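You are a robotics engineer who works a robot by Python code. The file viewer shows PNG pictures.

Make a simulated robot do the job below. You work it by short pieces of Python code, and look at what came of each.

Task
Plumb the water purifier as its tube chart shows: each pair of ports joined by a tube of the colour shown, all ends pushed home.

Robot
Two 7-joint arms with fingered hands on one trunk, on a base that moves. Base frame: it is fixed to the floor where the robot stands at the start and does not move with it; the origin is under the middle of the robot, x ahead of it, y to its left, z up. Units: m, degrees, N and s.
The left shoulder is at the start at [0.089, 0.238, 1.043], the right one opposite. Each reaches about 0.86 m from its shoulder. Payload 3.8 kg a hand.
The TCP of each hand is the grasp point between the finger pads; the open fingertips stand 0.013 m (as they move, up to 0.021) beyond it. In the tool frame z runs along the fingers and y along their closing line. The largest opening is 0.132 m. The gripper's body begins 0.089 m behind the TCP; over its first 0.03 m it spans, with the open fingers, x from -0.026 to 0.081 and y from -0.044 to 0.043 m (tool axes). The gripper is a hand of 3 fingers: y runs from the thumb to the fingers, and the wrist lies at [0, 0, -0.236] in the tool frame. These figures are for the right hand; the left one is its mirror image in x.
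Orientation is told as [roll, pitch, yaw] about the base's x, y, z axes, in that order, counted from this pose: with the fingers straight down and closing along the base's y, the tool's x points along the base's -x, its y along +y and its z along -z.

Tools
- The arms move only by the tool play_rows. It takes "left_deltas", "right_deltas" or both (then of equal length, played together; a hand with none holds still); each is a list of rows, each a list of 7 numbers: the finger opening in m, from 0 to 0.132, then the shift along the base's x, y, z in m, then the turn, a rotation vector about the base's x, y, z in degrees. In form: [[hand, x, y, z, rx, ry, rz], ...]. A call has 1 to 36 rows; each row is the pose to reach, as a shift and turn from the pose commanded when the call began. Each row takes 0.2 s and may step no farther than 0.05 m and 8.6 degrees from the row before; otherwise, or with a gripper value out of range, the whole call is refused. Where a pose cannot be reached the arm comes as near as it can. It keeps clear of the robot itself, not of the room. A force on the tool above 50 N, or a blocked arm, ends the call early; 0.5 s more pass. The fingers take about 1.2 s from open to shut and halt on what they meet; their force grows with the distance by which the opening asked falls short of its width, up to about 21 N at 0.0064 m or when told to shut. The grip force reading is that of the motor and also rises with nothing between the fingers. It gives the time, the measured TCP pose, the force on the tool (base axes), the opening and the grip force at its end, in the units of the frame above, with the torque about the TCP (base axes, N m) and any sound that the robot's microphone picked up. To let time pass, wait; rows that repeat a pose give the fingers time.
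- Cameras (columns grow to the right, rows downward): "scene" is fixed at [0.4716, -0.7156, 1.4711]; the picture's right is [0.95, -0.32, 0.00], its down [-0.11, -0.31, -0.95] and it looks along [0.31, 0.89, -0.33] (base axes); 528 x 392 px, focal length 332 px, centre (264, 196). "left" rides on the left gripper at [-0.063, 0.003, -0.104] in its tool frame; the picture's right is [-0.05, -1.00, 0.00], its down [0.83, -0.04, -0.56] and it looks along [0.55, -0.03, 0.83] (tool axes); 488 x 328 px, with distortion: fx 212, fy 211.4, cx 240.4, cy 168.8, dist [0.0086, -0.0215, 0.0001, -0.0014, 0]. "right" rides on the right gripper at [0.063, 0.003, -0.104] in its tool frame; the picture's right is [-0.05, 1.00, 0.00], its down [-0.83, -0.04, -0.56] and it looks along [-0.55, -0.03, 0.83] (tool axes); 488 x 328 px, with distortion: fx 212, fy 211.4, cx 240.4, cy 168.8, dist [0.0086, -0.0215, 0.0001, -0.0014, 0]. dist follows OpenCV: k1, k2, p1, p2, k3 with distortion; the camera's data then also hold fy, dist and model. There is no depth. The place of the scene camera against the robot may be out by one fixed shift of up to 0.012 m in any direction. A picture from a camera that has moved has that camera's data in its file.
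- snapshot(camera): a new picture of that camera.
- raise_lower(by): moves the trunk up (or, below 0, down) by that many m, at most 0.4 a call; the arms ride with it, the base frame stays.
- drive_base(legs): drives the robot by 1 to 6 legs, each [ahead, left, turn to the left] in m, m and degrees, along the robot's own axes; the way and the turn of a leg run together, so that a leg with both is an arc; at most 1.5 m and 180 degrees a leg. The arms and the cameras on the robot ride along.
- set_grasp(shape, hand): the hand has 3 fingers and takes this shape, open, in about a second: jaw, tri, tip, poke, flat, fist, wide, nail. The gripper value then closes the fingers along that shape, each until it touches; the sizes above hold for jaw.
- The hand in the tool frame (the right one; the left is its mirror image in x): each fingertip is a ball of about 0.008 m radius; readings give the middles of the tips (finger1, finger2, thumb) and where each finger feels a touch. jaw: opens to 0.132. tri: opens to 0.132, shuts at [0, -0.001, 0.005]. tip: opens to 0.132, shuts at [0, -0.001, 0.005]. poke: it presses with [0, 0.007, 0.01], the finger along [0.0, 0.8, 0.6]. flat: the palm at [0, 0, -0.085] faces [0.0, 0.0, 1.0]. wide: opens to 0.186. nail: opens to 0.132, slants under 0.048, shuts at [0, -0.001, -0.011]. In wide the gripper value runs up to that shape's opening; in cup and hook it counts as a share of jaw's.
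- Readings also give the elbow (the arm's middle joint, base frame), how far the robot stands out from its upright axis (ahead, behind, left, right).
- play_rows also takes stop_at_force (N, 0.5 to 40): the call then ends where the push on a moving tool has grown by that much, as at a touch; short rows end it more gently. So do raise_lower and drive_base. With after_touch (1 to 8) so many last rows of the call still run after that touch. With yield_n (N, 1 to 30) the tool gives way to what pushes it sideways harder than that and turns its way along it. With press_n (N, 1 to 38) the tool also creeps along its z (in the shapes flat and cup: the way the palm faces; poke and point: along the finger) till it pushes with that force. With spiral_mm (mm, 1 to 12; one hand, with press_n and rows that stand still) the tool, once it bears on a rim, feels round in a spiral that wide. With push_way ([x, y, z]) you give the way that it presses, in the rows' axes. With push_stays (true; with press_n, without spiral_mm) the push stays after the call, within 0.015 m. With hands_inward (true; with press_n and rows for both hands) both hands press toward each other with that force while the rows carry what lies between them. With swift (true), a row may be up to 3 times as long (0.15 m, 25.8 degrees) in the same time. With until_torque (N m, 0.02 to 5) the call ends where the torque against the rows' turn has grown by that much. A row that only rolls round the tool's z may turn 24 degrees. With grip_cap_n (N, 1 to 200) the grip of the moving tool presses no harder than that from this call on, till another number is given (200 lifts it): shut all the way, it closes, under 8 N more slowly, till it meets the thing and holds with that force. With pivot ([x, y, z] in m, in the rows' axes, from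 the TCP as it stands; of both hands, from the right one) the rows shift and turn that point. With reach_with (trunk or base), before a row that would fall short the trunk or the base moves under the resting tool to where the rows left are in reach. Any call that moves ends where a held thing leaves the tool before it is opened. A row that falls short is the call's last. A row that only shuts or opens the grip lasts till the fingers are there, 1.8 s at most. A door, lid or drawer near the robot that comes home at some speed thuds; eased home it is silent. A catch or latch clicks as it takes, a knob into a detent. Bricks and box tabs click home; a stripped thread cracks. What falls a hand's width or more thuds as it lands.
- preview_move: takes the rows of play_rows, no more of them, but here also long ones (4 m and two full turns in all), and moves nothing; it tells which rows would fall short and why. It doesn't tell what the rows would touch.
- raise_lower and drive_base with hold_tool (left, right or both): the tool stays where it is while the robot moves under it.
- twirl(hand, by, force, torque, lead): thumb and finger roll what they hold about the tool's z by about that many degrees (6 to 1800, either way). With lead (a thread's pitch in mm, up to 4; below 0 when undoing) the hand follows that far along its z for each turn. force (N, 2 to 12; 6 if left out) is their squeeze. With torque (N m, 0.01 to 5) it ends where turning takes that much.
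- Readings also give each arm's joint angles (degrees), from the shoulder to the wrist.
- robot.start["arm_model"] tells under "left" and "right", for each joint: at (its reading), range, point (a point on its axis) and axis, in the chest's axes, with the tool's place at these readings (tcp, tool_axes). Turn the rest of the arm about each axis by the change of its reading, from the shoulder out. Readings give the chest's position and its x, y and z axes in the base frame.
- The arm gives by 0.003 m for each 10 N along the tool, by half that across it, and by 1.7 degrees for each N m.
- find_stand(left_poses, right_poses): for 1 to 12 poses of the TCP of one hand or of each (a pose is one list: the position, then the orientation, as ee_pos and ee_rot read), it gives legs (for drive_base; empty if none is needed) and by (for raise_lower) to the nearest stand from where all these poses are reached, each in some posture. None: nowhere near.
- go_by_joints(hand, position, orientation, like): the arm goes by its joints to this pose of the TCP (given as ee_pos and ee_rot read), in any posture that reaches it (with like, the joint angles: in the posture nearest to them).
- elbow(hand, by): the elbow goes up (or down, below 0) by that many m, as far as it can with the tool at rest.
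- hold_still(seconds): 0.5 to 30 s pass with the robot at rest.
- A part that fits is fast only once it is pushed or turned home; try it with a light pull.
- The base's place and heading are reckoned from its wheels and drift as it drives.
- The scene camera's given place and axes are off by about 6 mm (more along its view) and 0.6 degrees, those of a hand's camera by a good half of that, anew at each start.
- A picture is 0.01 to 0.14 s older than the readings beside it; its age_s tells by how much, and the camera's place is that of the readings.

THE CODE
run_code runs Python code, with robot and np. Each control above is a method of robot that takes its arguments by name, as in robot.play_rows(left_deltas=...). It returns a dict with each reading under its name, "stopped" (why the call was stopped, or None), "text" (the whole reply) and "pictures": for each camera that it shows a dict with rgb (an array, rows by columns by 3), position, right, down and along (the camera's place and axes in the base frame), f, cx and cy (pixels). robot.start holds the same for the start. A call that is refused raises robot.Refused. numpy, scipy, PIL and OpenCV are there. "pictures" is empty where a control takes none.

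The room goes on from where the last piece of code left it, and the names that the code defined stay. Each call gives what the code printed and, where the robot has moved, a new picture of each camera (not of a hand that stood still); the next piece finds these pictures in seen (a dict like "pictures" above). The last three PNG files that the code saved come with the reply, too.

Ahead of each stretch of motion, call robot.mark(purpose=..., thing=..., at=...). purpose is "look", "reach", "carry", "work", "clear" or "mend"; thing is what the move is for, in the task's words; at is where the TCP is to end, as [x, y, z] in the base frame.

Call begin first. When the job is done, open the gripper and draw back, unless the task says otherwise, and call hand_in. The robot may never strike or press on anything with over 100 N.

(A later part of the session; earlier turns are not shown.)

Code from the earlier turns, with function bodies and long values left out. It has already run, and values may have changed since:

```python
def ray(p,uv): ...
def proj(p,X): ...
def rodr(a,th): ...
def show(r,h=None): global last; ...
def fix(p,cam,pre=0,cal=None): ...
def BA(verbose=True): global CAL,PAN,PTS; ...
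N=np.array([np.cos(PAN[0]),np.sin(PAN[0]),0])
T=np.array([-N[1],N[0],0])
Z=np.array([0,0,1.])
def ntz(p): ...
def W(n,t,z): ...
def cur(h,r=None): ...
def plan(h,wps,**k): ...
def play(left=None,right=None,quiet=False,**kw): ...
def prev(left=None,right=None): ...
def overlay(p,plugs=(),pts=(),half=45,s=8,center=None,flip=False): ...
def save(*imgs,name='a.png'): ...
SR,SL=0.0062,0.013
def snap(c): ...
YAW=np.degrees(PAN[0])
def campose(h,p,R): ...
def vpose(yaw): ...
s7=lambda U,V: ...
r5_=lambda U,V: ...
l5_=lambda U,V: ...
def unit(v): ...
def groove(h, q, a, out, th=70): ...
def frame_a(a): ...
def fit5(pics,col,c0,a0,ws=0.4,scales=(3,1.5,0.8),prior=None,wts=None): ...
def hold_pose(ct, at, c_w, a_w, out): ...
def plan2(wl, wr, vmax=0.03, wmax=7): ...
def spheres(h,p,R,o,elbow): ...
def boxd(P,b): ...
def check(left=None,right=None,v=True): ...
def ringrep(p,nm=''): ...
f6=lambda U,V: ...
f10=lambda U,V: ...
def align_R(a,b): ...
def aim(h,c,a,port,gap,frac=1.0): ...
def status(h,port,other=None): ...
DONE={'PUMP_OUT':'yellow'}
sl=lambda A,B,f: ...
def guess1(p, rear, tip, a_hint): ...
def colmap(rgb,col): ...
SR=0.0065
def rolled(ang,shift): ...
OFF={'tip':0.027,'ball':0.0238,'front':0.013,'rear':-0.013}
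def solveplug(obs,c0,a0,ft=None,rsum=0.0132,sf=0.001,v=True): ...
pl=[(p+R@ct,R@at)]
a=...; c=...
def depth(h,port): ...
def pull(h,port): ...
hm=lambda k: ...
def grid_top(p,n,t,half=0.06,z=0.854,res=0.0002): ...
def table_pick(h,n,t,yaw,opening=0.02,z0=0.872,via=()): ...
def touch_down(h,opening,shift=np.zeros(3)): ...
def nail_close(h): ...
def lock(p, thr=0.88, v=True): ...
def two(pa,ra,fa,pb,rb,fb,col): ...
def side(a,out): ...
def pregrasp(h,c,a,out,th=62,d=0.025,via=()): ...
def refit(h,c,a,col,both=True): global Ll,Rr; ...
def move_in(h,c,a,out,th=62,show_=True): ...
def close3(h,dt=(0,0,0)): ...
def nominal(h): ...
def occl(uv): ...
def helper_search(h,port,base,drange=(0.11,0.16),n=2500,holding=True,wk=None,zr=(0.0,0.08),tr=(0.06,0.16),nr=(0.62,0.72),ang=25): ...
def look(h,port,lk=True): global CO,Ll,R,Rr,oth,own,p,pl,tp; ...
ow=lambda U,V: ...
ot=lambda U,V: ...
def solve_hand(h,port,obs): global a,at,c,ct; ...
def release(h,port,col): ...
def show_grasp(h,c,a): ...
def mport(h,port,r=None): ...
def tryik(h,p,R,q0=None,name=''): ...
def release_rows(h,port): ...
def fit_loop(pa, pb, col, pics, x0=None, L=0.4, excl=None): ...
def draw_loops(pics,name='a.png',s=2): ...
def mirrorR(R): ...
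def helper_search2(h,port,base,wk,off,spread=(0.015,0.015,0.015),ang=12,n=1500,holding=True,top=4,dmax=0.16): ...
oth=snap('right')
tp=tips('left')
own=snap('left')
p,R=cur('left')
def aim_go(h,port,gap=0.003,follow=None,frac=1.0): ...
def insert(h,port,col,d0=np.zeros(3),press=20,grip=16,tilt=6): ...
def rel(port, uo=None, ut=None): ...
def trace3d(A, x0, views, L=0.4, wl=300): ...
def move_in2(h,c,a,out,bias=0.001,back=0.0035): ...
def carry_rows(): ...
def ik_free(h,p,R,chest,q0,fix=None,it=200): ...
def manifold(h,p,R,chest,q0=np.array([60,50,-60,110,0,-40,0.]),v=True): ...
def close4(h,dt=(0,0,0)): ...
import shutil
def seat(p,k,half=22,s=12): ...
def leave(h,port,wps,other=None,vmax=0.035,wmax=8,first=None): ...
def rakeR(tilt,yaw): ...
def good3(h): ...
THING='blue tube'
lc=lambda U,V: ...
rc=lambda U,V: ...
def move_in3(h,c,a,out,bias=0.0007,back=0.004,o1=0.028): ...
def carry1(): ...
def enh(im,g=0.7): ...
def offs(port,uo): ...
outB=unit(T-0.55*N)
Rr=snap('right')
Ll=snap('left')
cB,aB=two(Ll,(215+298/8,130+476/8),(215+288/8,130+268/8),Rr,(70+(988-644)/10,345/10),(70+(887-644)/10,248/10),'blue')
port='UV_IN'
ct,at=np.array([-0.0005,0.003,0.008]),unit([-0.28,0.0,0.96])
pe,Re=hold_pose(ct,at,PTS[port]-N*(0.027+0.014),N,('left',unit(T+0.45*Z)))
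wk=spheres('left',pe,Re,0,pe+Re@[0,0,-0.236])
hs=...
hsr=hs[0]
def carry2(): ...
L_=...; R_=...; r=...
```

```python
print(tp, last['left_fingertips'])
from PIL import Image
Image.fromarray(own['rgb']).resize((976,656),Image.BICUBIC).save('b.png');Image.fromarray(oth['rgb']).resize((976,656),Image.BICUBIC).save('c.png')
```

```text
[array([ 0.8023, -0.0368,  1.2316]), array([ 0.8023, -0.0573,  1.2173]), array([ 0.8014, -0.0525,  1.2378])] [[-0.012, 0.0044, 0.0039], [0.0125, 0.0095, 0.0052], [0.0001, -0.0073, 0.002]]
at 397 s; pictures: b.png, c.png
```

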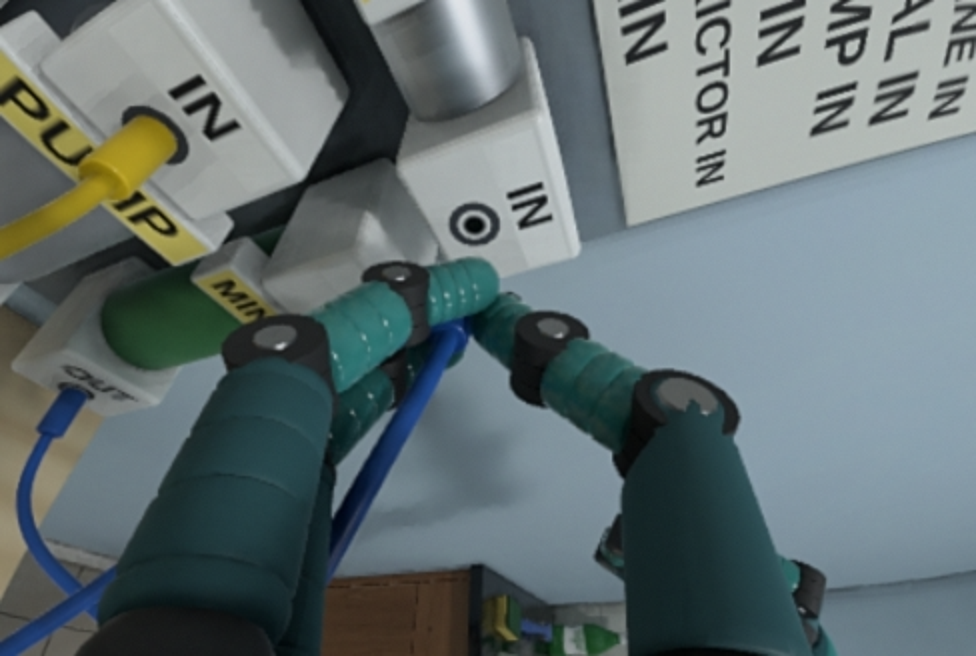

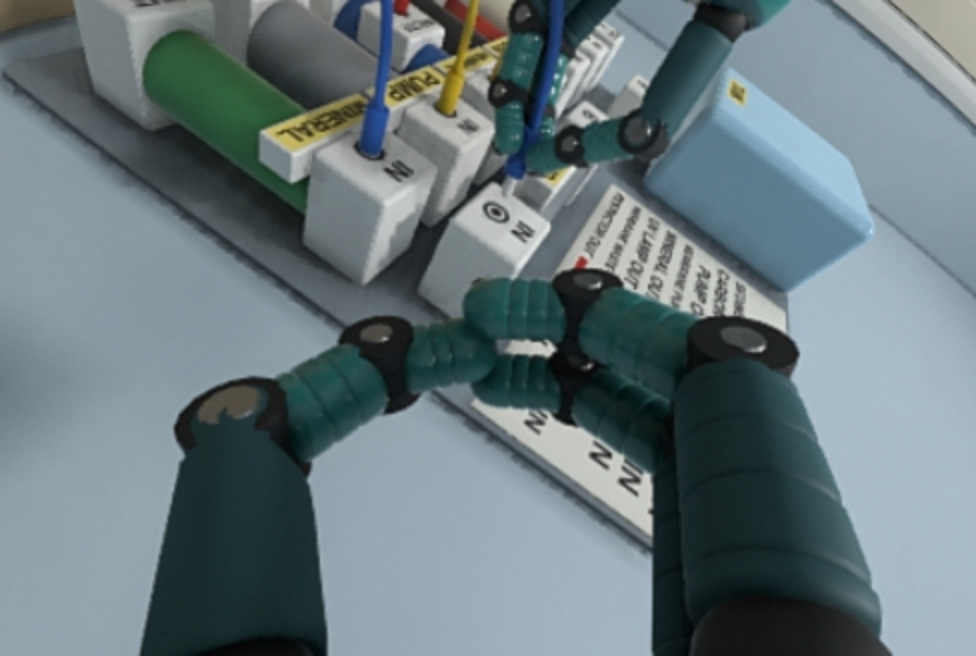

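```python
print(SL,SR)
print(ntz(own['position']-PTS[port]),ntz(oth['position']-PTS[port]))
save(enh(overlay(own,[],[],half=40,s=8,center=(245,150))) if False else overlay(own,[],[],half=40,s=8,center=(245,150)),overlay(oth,[],[],half=32,s=10,center=CO))
```

```text
0.013 0.0065
[-0.1313  0.0834  0.0369] [-0.1585 -0.2299  0.0354]
crop origin 205 110 scale 8
crop origin 225 57 scale 10
at 397 s; pictures: a.png
```

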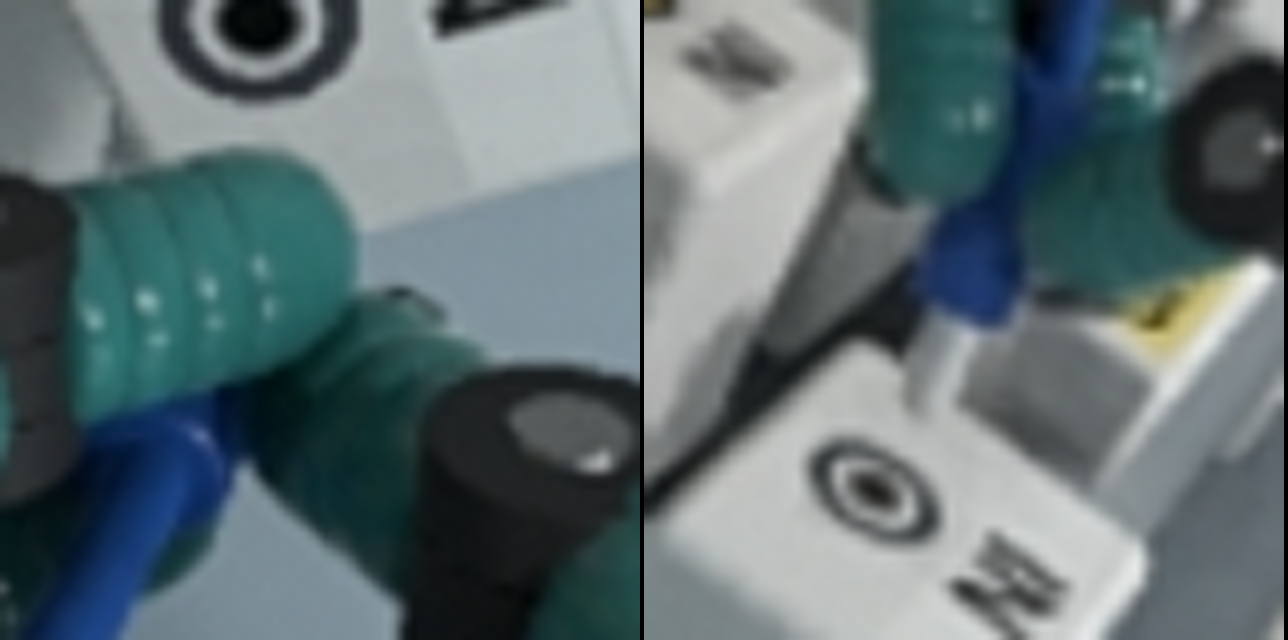

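```python
print(OFF)
solve_hand('left',port,[(own,'rear',ow(165,468),0.7),(own,'axis',ow(235,275),3.0),(oth,'front',ot(970,292),0.5),(oth,'axis',ot(930,385),0.4),(oth,'rear',ot(1062,105),1.0)])
```

```text
{'tip': 0.027, 'ball': 0.0238, 'front': 0.013, 'rear': -0.013}
res [ 0.5 -0.   1.3 -0.   0.8 -0.   0.1 -1.6 -0.9 -0.9  0.5]
auto shift [ 0.0001  0.0002 -0.0015] 0.12
in hand [-0.0006  0.0061  0.0075] [-0.3033 -0.085   0.9491] dir [ 0.9963 -0.0078  0.0856] tip [-0.0142  0.0019 -0.001 ]
crop origin 205 110 scale 8
crop origin 225 57 scale 10
at 397 s; pictures: a.png
```

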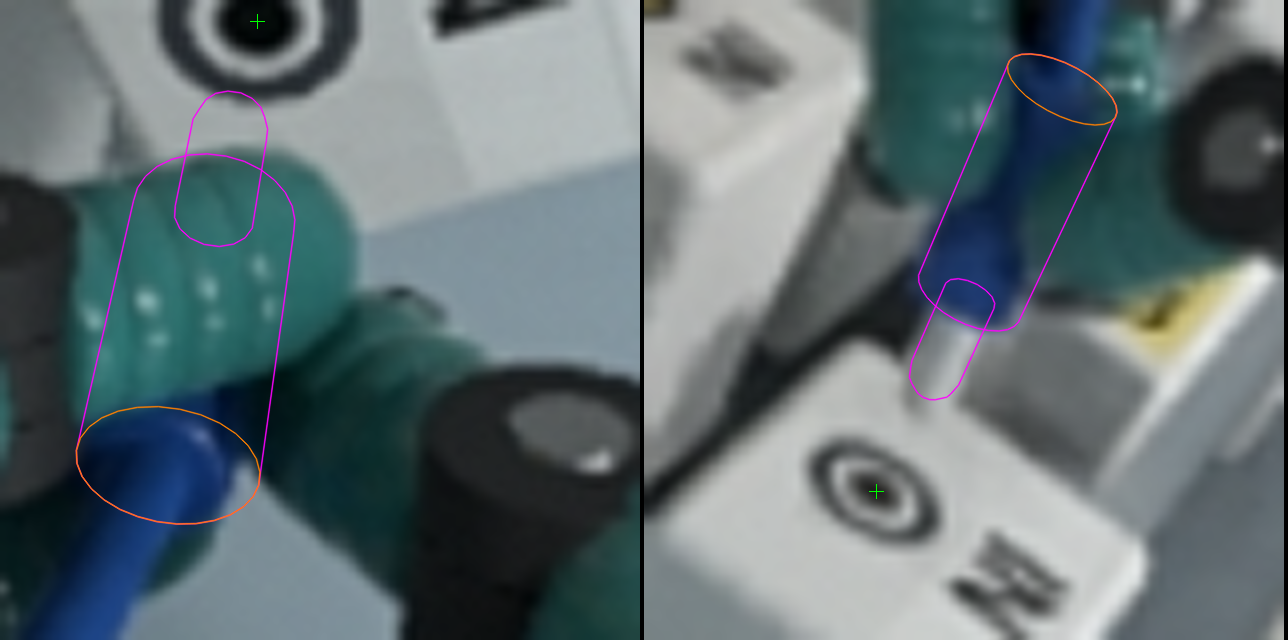

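```python
def avg(h,n=6):
    ps=[snap(h) for i in range(n)];q=dict(ps[0]);q['rgb']=np.mean([x['rgb'].astype(float) for x in ps],0).round().astype(np.uint8);return q
ownA=avg('left');othA=avg('right')
def gam(im,g=0.55): return (255*(im/255.)**g).astype(np.uint8)
def strch(im,lo,hi): return np.clip((im.astype(float)-lo)/(hi-lo)*255,0,255).astype(np.uint8)
save(strch(overlay(ownA,[],[],half=40,s=8,center=(245,150)),0,130),strch(overlay(othA,[],[],half=32,s=10,center=CO),0,130))
save(strch(overlay(ownA,[],[],half=40,s=8,center=(245,150)),110,200),strch(overlay(othA,[],[],half=32,s=10,center=CO),110,220),name='b.png')
```

```text
crop origin 205 110 scale 8
crop origin 225 57 scale 10
crop origin 205 110 scale 8
crop origin 225 57 scale 10
at 400 s; pictures: a.png, b.png
```

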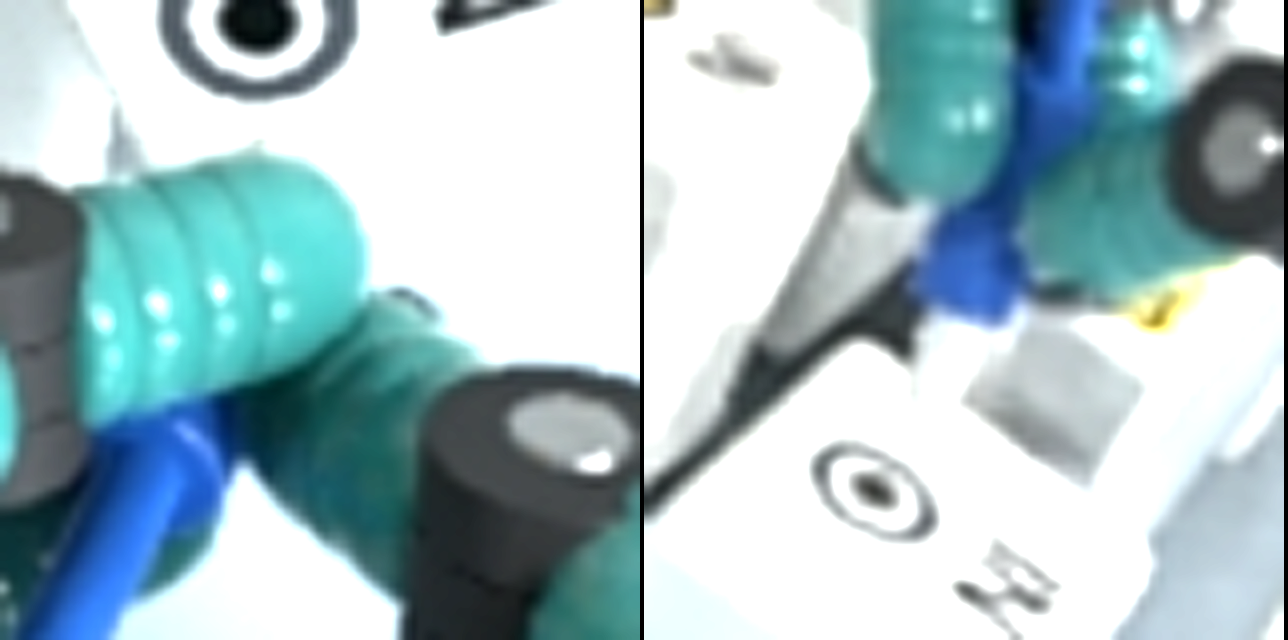

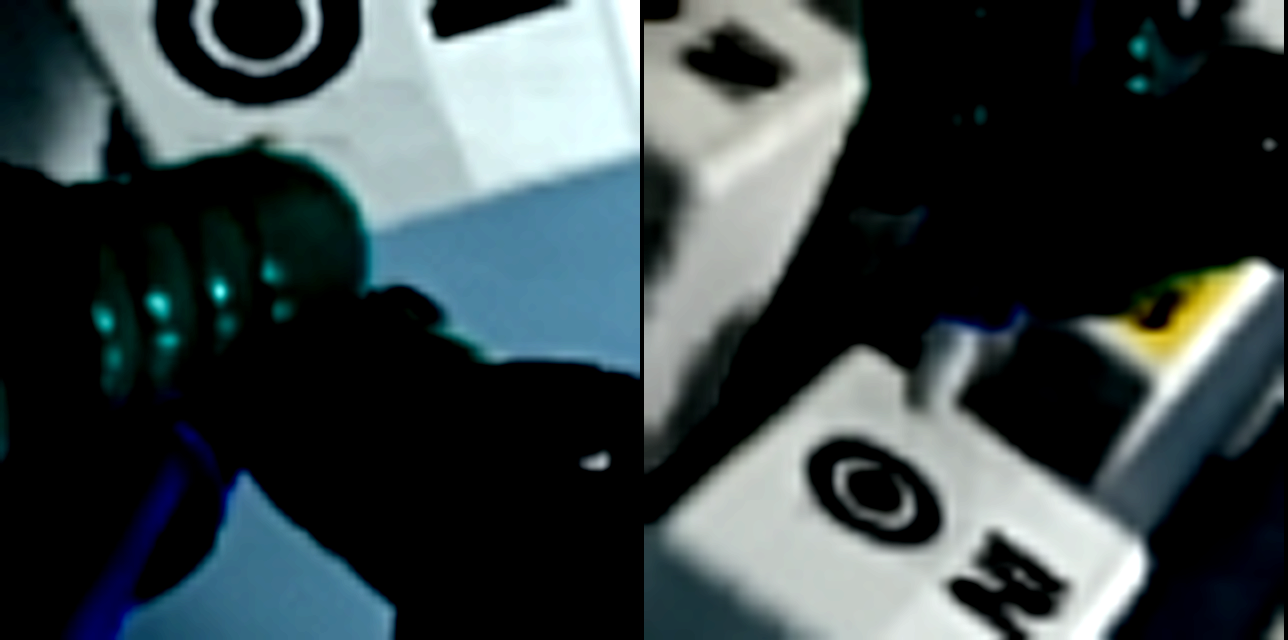

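```python
r=robot.snapshot(camera='left');print(r['text']);print(last['text'])
o2=fix(r['pictures']['left'],'left');save(enh(overlay(o2,[],[],half=40,s=8,center=(245,150))),enh(overlay(own,[],[],half=40,s=8,center=(245,150))))
```

```text
taken
clock: 394.3
left_ee_pos: [0.7986, -0.0496, 1.2314]
left_ee_rot: [-82.8, -22.8, 88.3]
left_contact_force: [-0.7, 0.6, 0.0]
left_moment: [0.03, -0.04, -0.02]
left_gripper_width: 0.004
left_finger_force: 9.9
left_shape: tip
left_fingertips: [[-0.012, 0.0044, 0.0039], [0.0125, 0.0095, 0.0052], [0.0001, -0.0073, 0.002]]
left_touch: [[-0.0061, 0.0053, 0.0067], [0.0071, 0.0072, 0.0027], [0.0007, -0.0009, 0.0029]]
left_joint angles: [129.2, 35.9, -97.7, 110.8, 28.0, -74.8, -89.7]
left_elbow: [0.4672, 0.2062, 1.3708]
right_ee_pos: [0.8194, -0.1972, 1.2665]
right_ee_rot: [67.5, -32.6, 7.4]
right_contact_force: [1.0, -0.2, 0.5]
right_moment: [-0.03, -0.02, -0.01]
right_gripper_width: 0.0
right_finger_force: 7.1
right_shape: nail
right_fingertips: [[0.0119, 0.002, -0.0122], [-0.0119, 0.0036, -0.0125], [0.0001, -0.0052, -0.0133]]
right_joint angles: [62.6, 53.7, 8.5, 84.5, 106.3, -88.8, -65.4]
right_elbow: [0.6169, -0.4779, 1.1129]
left joints allow a turn about the tool's z of: [130.0, -300.0]
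right joints allow a turn about the tool's z of: [260.0, -100.0]
trunk travel left (down, up): [-0.474, 0.008]
robot x, y, heading: [0.2391, -0.1133, 15.7]
stands out: [0.575, 0.28, 0.316, 0.525]
chest position: [0.2312, -0.1175, 1.1765]
chest axes: [[0.9491, 0.2702, -0.1617], [-0.2738, 0.9618, 0.0], [0.1556, 0.0443, 0.9868]]
stops so far: 1, the hardest at 51 N
crop origin 205 110 scale 8
crop origin 205 110 scale 8
at 403 s; pictures: a.png
```

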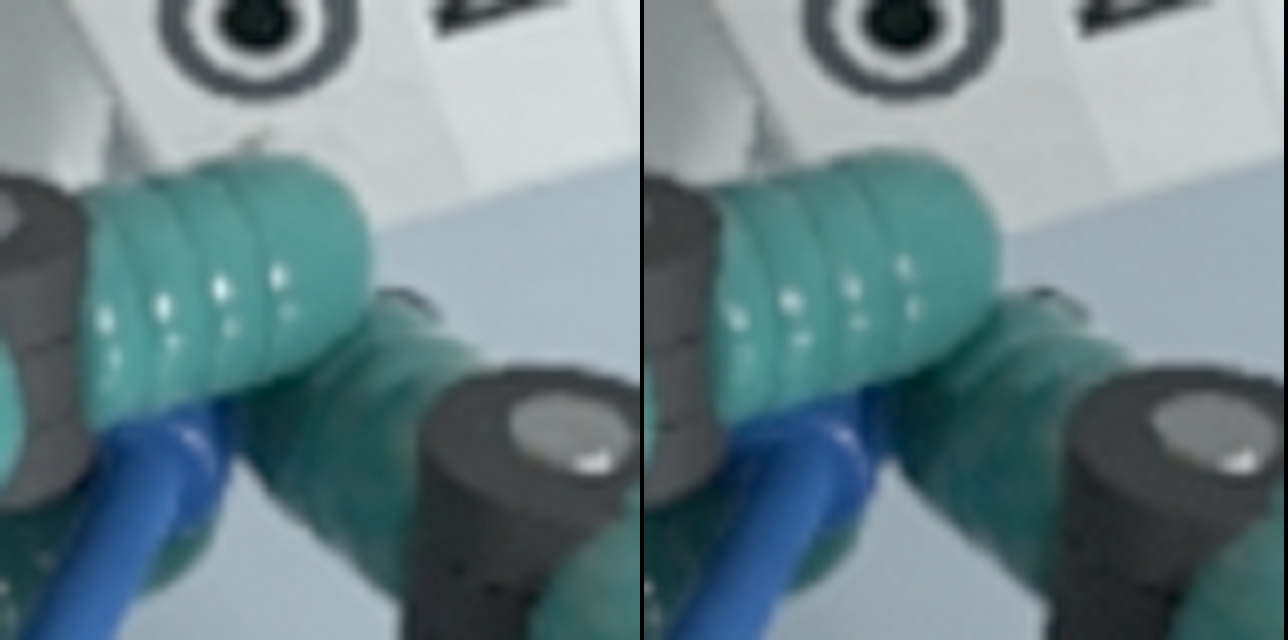

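```python
print('own cam in tool',R.T@(own['position']-p))
print((proj(own,tp)-[205,110])*8, (proj(oth,tp)-(CO-32))*10+[644,0])
c1=p+R@np.array([0.0008,0.0055,0.0045]);a1=R@unit([-0.40,-0.09,0.91])
for s_ in (0.0,0.002,0.004):
    cc=c1+a1*s_
    print(s_,[(k,((proj(own,cc+a1*v)[0]-[205,110])*8).round(),((proj(oth,cc+a1*v)[0]-(CO-32))*10+[644,0]).round()) for k,v in OFF.items()])
save(overlay(own,[(c1+a1*0.002,a1)],tp,half=40,s=8,center=(245,150)),overlay(oth,[(c1+a1*0.002,a1)],tp,half=32,s=10,center=CO))
```

```text
own cam in tool [-0.0625  0.0024 -0.1043]
[[217.1745 216.4826]
 [143.6562 493.0633]
 [372.5466 386.6734]] [[1092.4252  198.0237]
 [ 947.7875  135.8471]
 [1114.2505  236.8045]]
0.0 [('tip', array([242., 109.]), array([955., 374.])), ('ball', array([237., 137.]), array([963., 352.])), ('front', array([220., 237.]), array([991., 275.])), ('rear', array([172., 519.]), array([1068.,   67.]))]
0.002 [('tip', array([245.,  92.]), array([950., 387.])), ('ball', array([240., 120.]), array([958., 366.])), ('front', array([224., 218.]), array([986., 290.])), ('rear', array([177., 495.]), array([1062.,   84.]))]
0.004 [('tip', array([248.,  75.]), array([945., 401.])), ('ball', array([243., 102.]), array([953., 379.])), ('front', array([227., 199.]), array([980., 304.])), ('rear', array([181., 471.]), array([1056.,  101.]))]
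crop origin 205 110 scale 8
crop origin 225 57 scale 10
at 403 s; pictures: a.png
```

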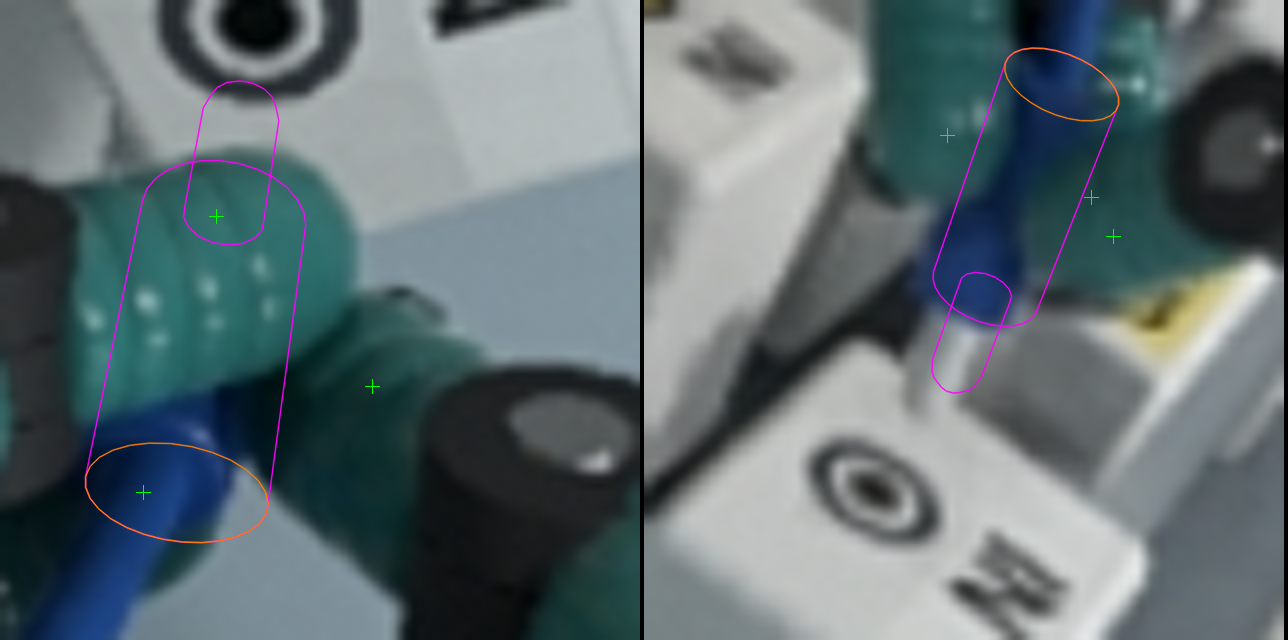

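```python
robot.mark(purpose='carry',thing='blue tube to UV LAMP IN',at=(cur('left')[0]+N*0.009).tolist())
c=c+np.array(W(0.0005,-0.0003,-0.001));ct=R.T@(c-p)
pn,Rn=aim('left',c,a,port,0.005);rows=plan('left',[(pn,Rn,0)],vmax=0.012,wmax=6);check(left=rows)
r=play(left=rows,grip_cap_n=7);print(r['left_fingertips']);look('left',port,lk=False)
```

```text
left end q [130.  36. -96. 107.  35. -71. -93.] ok True min|j6| 71.0 {'low': (0.037, 'kn', 0)} {}
rows 1 hand-hand (0.109, 'kn', 'tip', 0) TCP dist max/end 0.152 0.152
stopped: None t 403.4
left pos [0.8097, -0.049, 1.2378] rot [-78.0, -21.5, 86.5] F [-0.7, 0.1, 0.4] M [0.0, -0.01, -0.01] w 0.0007 gf 7.7 q [130.0, 36.5, -95.9, 107.0, 34.9, -70.2, -93.8]
left_touch: [[-0.0062, 0.0053, 0.0022], [0.0068, 0.0092, 0.0043], [-0.0019, -0.0003, 0.0027]]
left joints allow a turn about the tool's z of: [130.0, -320.0]
stops so far: 1, the hardest at 51 N
[[-0.0118, 0.0014, 0.002], [0.0126, 0.0114, 0.0066], [0.0002, -0.0054, 0.0019]]
lock 3 [-0.4  0.3  0.2 -0.8  0.5  1.3]
pred tip [-0.0034 -0.0008  0.0016] [ 1.     -0.0078  0.0049] F [-0.6  0.3  0.4]
crop origin 205 110 scale 8
crop origin 222 65 scale 10
at 404 s; pictures: scene, left, a.png
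```

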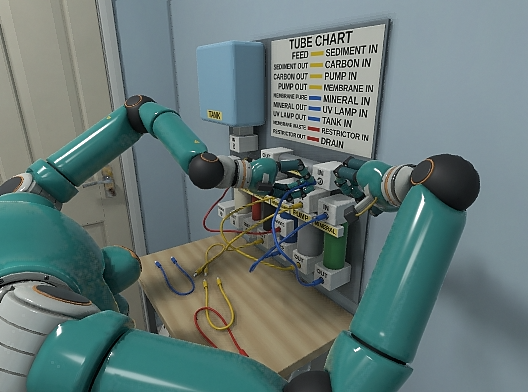

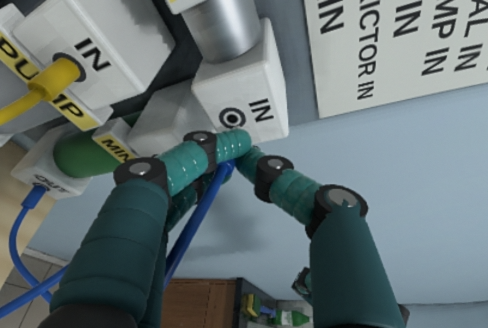

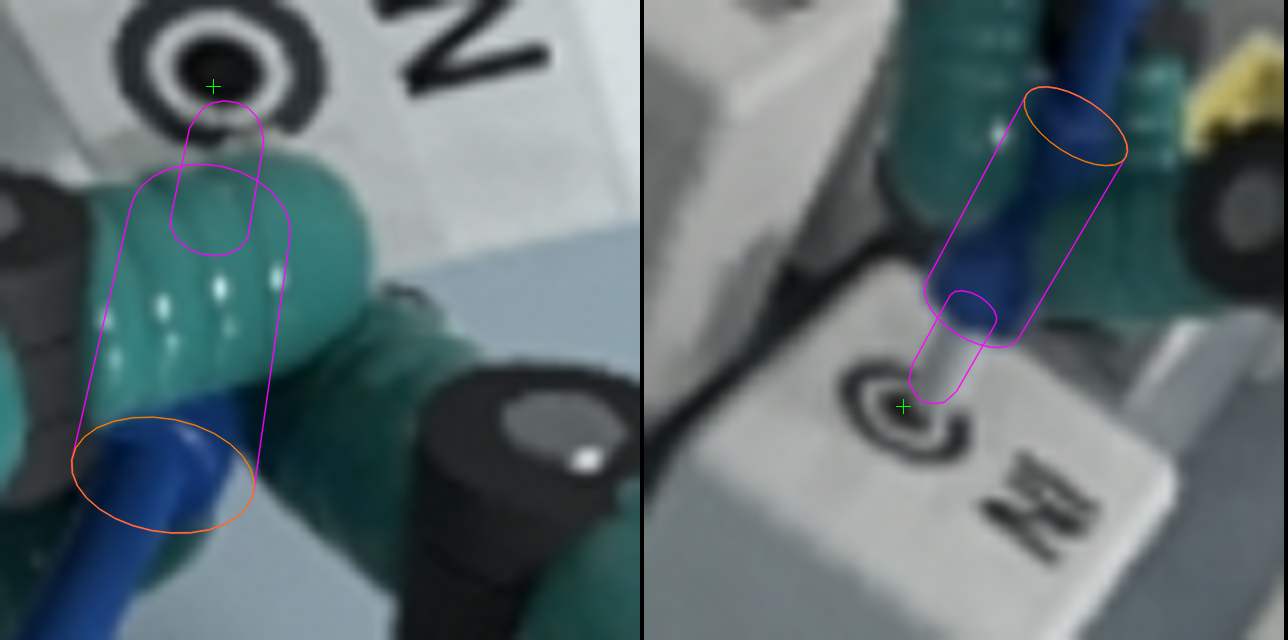

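```python
solve_hand('left',port,[(own,'rear',ow(150,468),0.8),(own,'ball',ow(232,160),0.6),(oth,'front',ot(975,303),0.5),(oth,'ball',ot(935,375),0.5),(oth,'rear',ot(1072,125),1.0)])
rel(port,ow(220,68),ot(903,412))
save(enh(overlay(own,[],[],half=20,s=16,center=(233,128))),enh(overlay(oth,[],[],half=16,s=20,center=(251,100))),name='b.png')
```

```text
res [-0.1  0.2 -0.1 -0.3 -0.1  0.5 -0.3  0.4  1.3 -1.   0.4 -0.1  0. ]
auto shift [ 0.0005  0.0007 -0.0008] 0.13
in hand [-0.0004  0.0072  0.0073] [-0.225  -0.1229  0.9666] dir [ 0.9953 -0.0964  0.0074] tip [-0.0043 -0.0025  0.0017]
crop origin 205 110 scale 8
crop origin 222 65 scale 10
hole by own [-0.      0.0017  0.0013] tip vs it [-0.0043 -0.0042  0.0004]
hole by other [ 0.     -0.0011  0.0003] tip vs it [-0.0043 -0.0014  0.0013]
crop origin 213 108 scale 16
crop origin 235 84 scale 20
at 404 s; pictures: a.png, b.png
```

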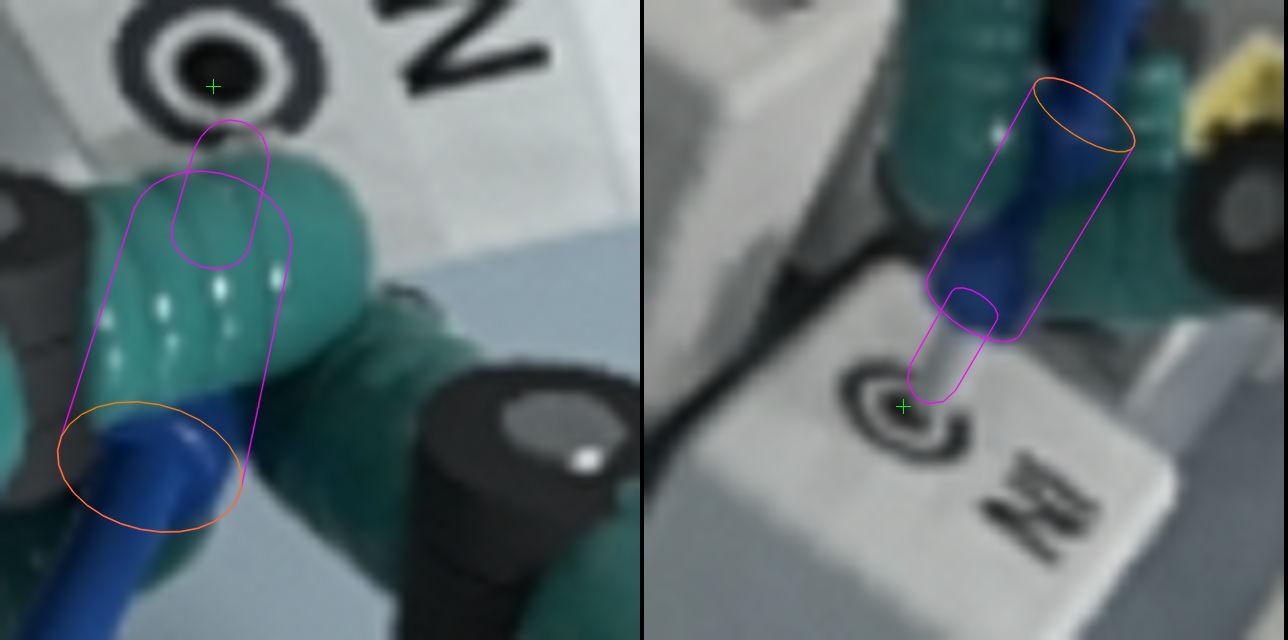

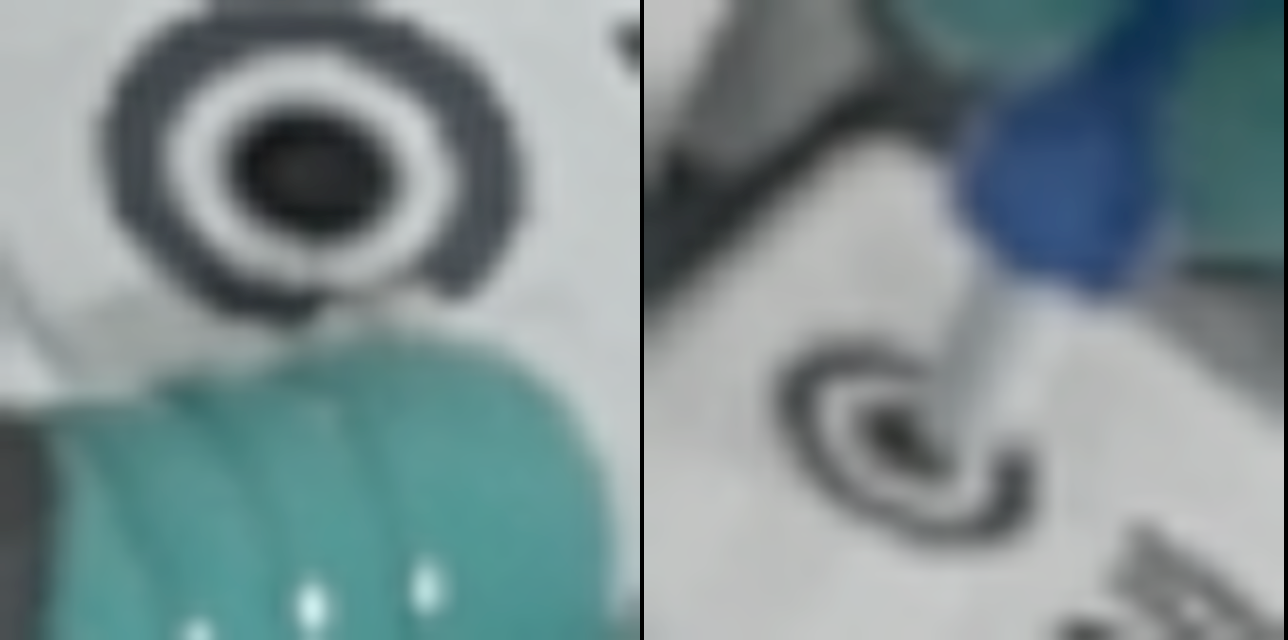

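```python
r=robot.hold_still(seconds=0.5);show(r);print(r['left_fingertips'],[l for l in r['text'].split('\n') if 'touch' in l])
look('left',port,lk=False)
save(enh(overlay(own,[],[],half=20,s=16,center=(233,128))),enh(overlay(oth,[],[],half=16,s=20,center=(251,100))),name='b.png')
```

```text
stopped: None t 406.4
left pos [0.8095, -0.0491, 1.2378] rot [-78.0, -21.5, 86.5] F [-0.3, -0.1, -0.9] M [0.06, -0.03, 0.0] w 0.0 gf 7.1 q [130.0, 36.5, -95.9, 107.1, 34.8, -70.2, -93.7]
right pos [0.819, -0.197, 1.2661] rot [67.7, -32.5, 7.4] F [0.8, 0.2, -0.1] M [-0.02, -0.01, 0.0] w 0.0 gf 7.0 q [62.5, 53.7, 8.6, 84.6, 106.3, -88.8, -65.3]
[[-0.0118, 0.0014, 0.002], [0.0126, 0.0114, 0.0066], [0.0002, -0.0054, 0.0019]] ['left_touch: [[-0.0061, 0.0048, 0.0021], [0.0081, 0.0106, 0.004], [-0.0031, 0.0001, 0.0037]]']
lock 2 [-0.5  0.3  0.2 -0.6  0.4  1. ]
pred tip [-0.0045 -0.0025  0.0017] [ 0.9953 -0.0964  0.0074] F [-0.3 -0.  -0.9]
crop origin 205 110 scale 8
crop origin 222 64 scale 10
crop origin 213 108 scale 16
crop origin 235 84 scale 20
at 407 s; pictures: scene, a.png, b.png
```

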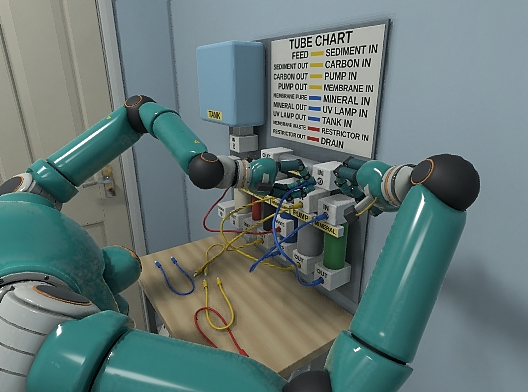

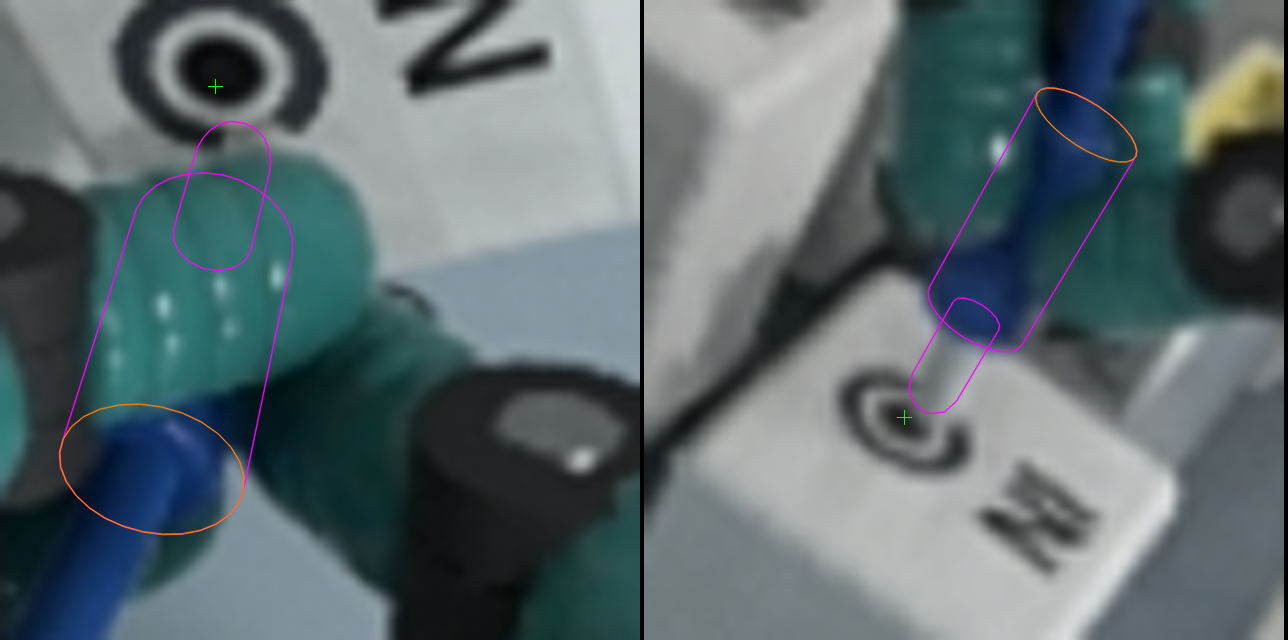

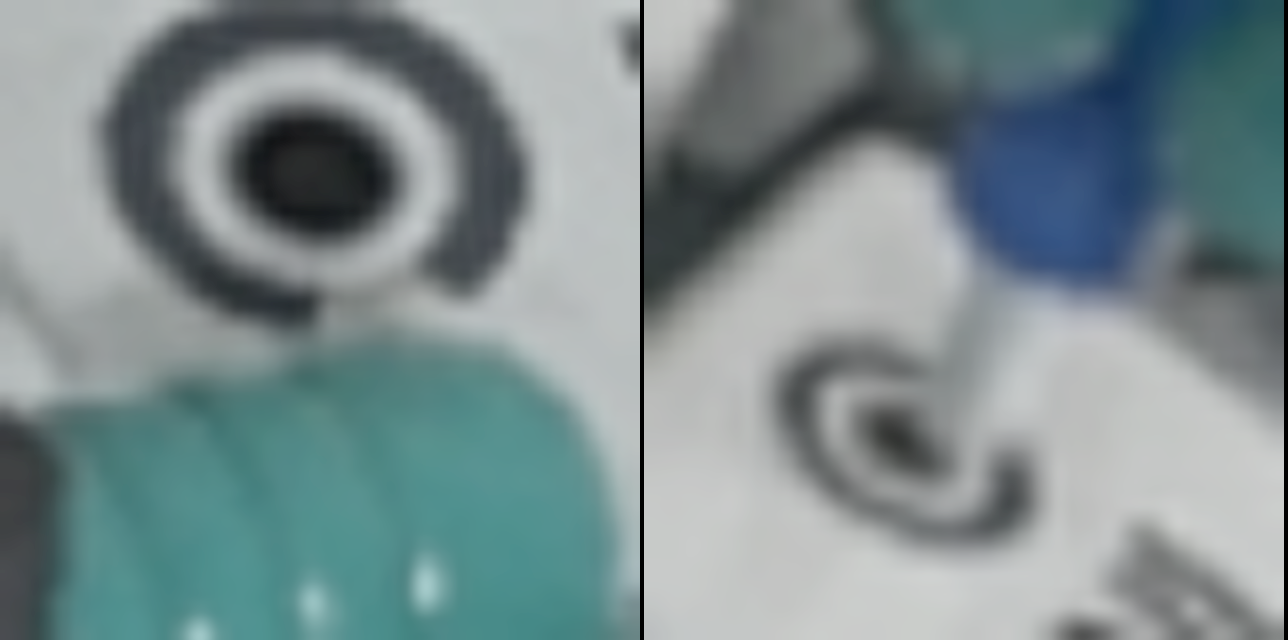

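```python
def recentre(pc,port,uv):
    o_,d_=ray(pc,uv);d_=unit(d_);X=o_+d_*((PTS[port]-o_)@d_);q=dict(pc);q['position']=pc['position']+PTS[port]-X;return q,PTS[port]-X
def solve_rel(h,port,uo,ut,obs,useft=True):
    # plug relative to the hole: each camera is shifted so that it sees the hole where it is clicked
    global c,a,ct,at,own2,oth2,SH
    own2,SH=recentre(own,port,uo);oth2=recentre(oth,port,ut)[0] if ut is not None else oth
    ob=[({'o':own2,'t':oth2}[w],k,uv,sg) for w,k,uv,sg in obs]
    c,a=solveplug(ob,pl[0][0]+SH,pl[0][1],[t+SH for t in tp] if useft else None,sf=0.0015)
    ct,at=R.T@(c-SH-p),R.T@a;print('shift',ntz(SH),'in hand',ct,at,'dir',ntz(a),'tip',ntz(c+a*0.027-PTS[port]))
    save(overlay(own2,[(c,a)],[PTS[port]],half=40,s=8,center=(245,150)),overlay(oth2,[(c,a)],[PTS[port]],half=32,s=10,center=CO))
solve_rel('left',port,ow(222,68),ot(903,420),[('o','rear',ow(138,468),1.0),('o','ball',ow(254,158),0.5),('t','front',ot(975,313),0.5),('t','ball',ot(940,385),0.5),('t','rear',ot(1065,135),1.2)])
```

```text
res [ 0.2  0.3 -0.3 -0.2  0.2  0.2 -0.3  1.   0.8 -1.9  0.2 -0.   0.1]
shift [-0.001  -0.001  -0.0009] in hand [-0.0006  0.0072  0.0072] [-0.2374 -0.1901  0.9526] dir [ 0.9911 -0.1094  0.0758] tip [-0.0057 -0.0036  0.0028]
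crop origin 205 110 scale 8
crop origin 222 64 scale 10
at 407 s; pictures: a.png
```

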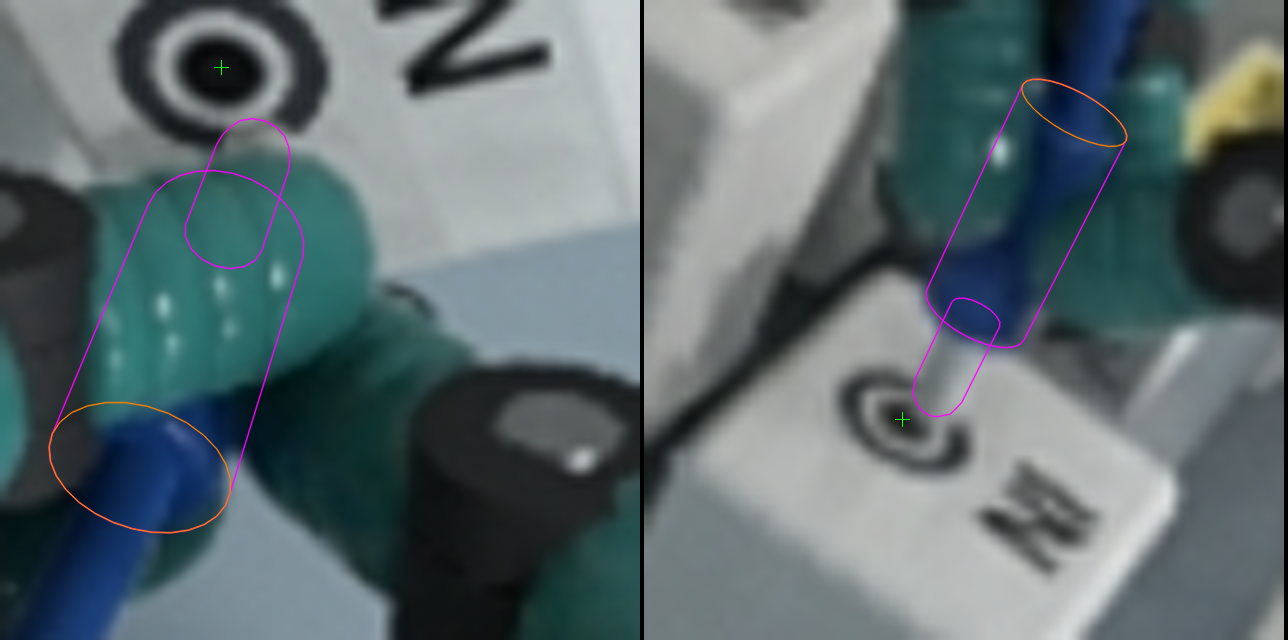

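```python
pn,Rn=aim('left',c,a,port,0.0025);rows=plan('left',[(pn,Rn,0)],vmax=0.006,wmax=4);check(left=rows)
r=play(left=rows,grip_cap_n=6);print(r['left_fingertips']);look('left',port,lk=False)
save(enh(overlay(own,[],[],half=20,s=16,center=(233,128))),enh(overlay(oth,[],[],half=16,s=20,center=(251,100))),name='b.png')
```

```text
left end q [132.  33. -95. 102.  44. -74. -96.] ok True min|j6| 71.0 {'low': (0.031, 'kn', 2)} {'low': (0.019, 'tip', 2)}
rows 3 hand-hand (0.106, 'kn', 'tip', 1) TCP dist max/end 0.152 0.152
stopped: None t 410.0
left pos [0.8125, -0.0483, 1.2372] rot [-73.6, -20.1, 91.6] F [0.1, 0.1, -1.0] M [0.04, 0.02, 0.01] w 0.0 gf 6.1 q [131.6, 32.9, -94.5, 101.6, 44.1, -74.2, -95.6]
left_touch: [[-0.0062, 0.0051, 0.0029], [0.0069, 0.0103, 0.0035], [-0.0029, 0.0, 0.003]]
left joints allow a turn about the tool's z of: [110.0, -350.0]
stops so far: 1, the hardest at 51 N
[[-0.012, 0.0001, 0.0016], [0.0121, 0.0107, 0.0055], [0.0001, -0.0057, 0.0036]]
lock 1 [ 0.1  0.   0.4 -0.8  0.6  0.7]
pred tip [-0.0022  0.0011  0.0006] [1.     0.0067 0.0003] F [ 0.1  0.1 -1. ]
crop origin 205 110 scale 8
crop origin 221 64 scale 10
crop origin 213 108 scale 16
crop origin 235 84 scale 20
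at 410 s; pictures: scene, left, a.png, b.png
```

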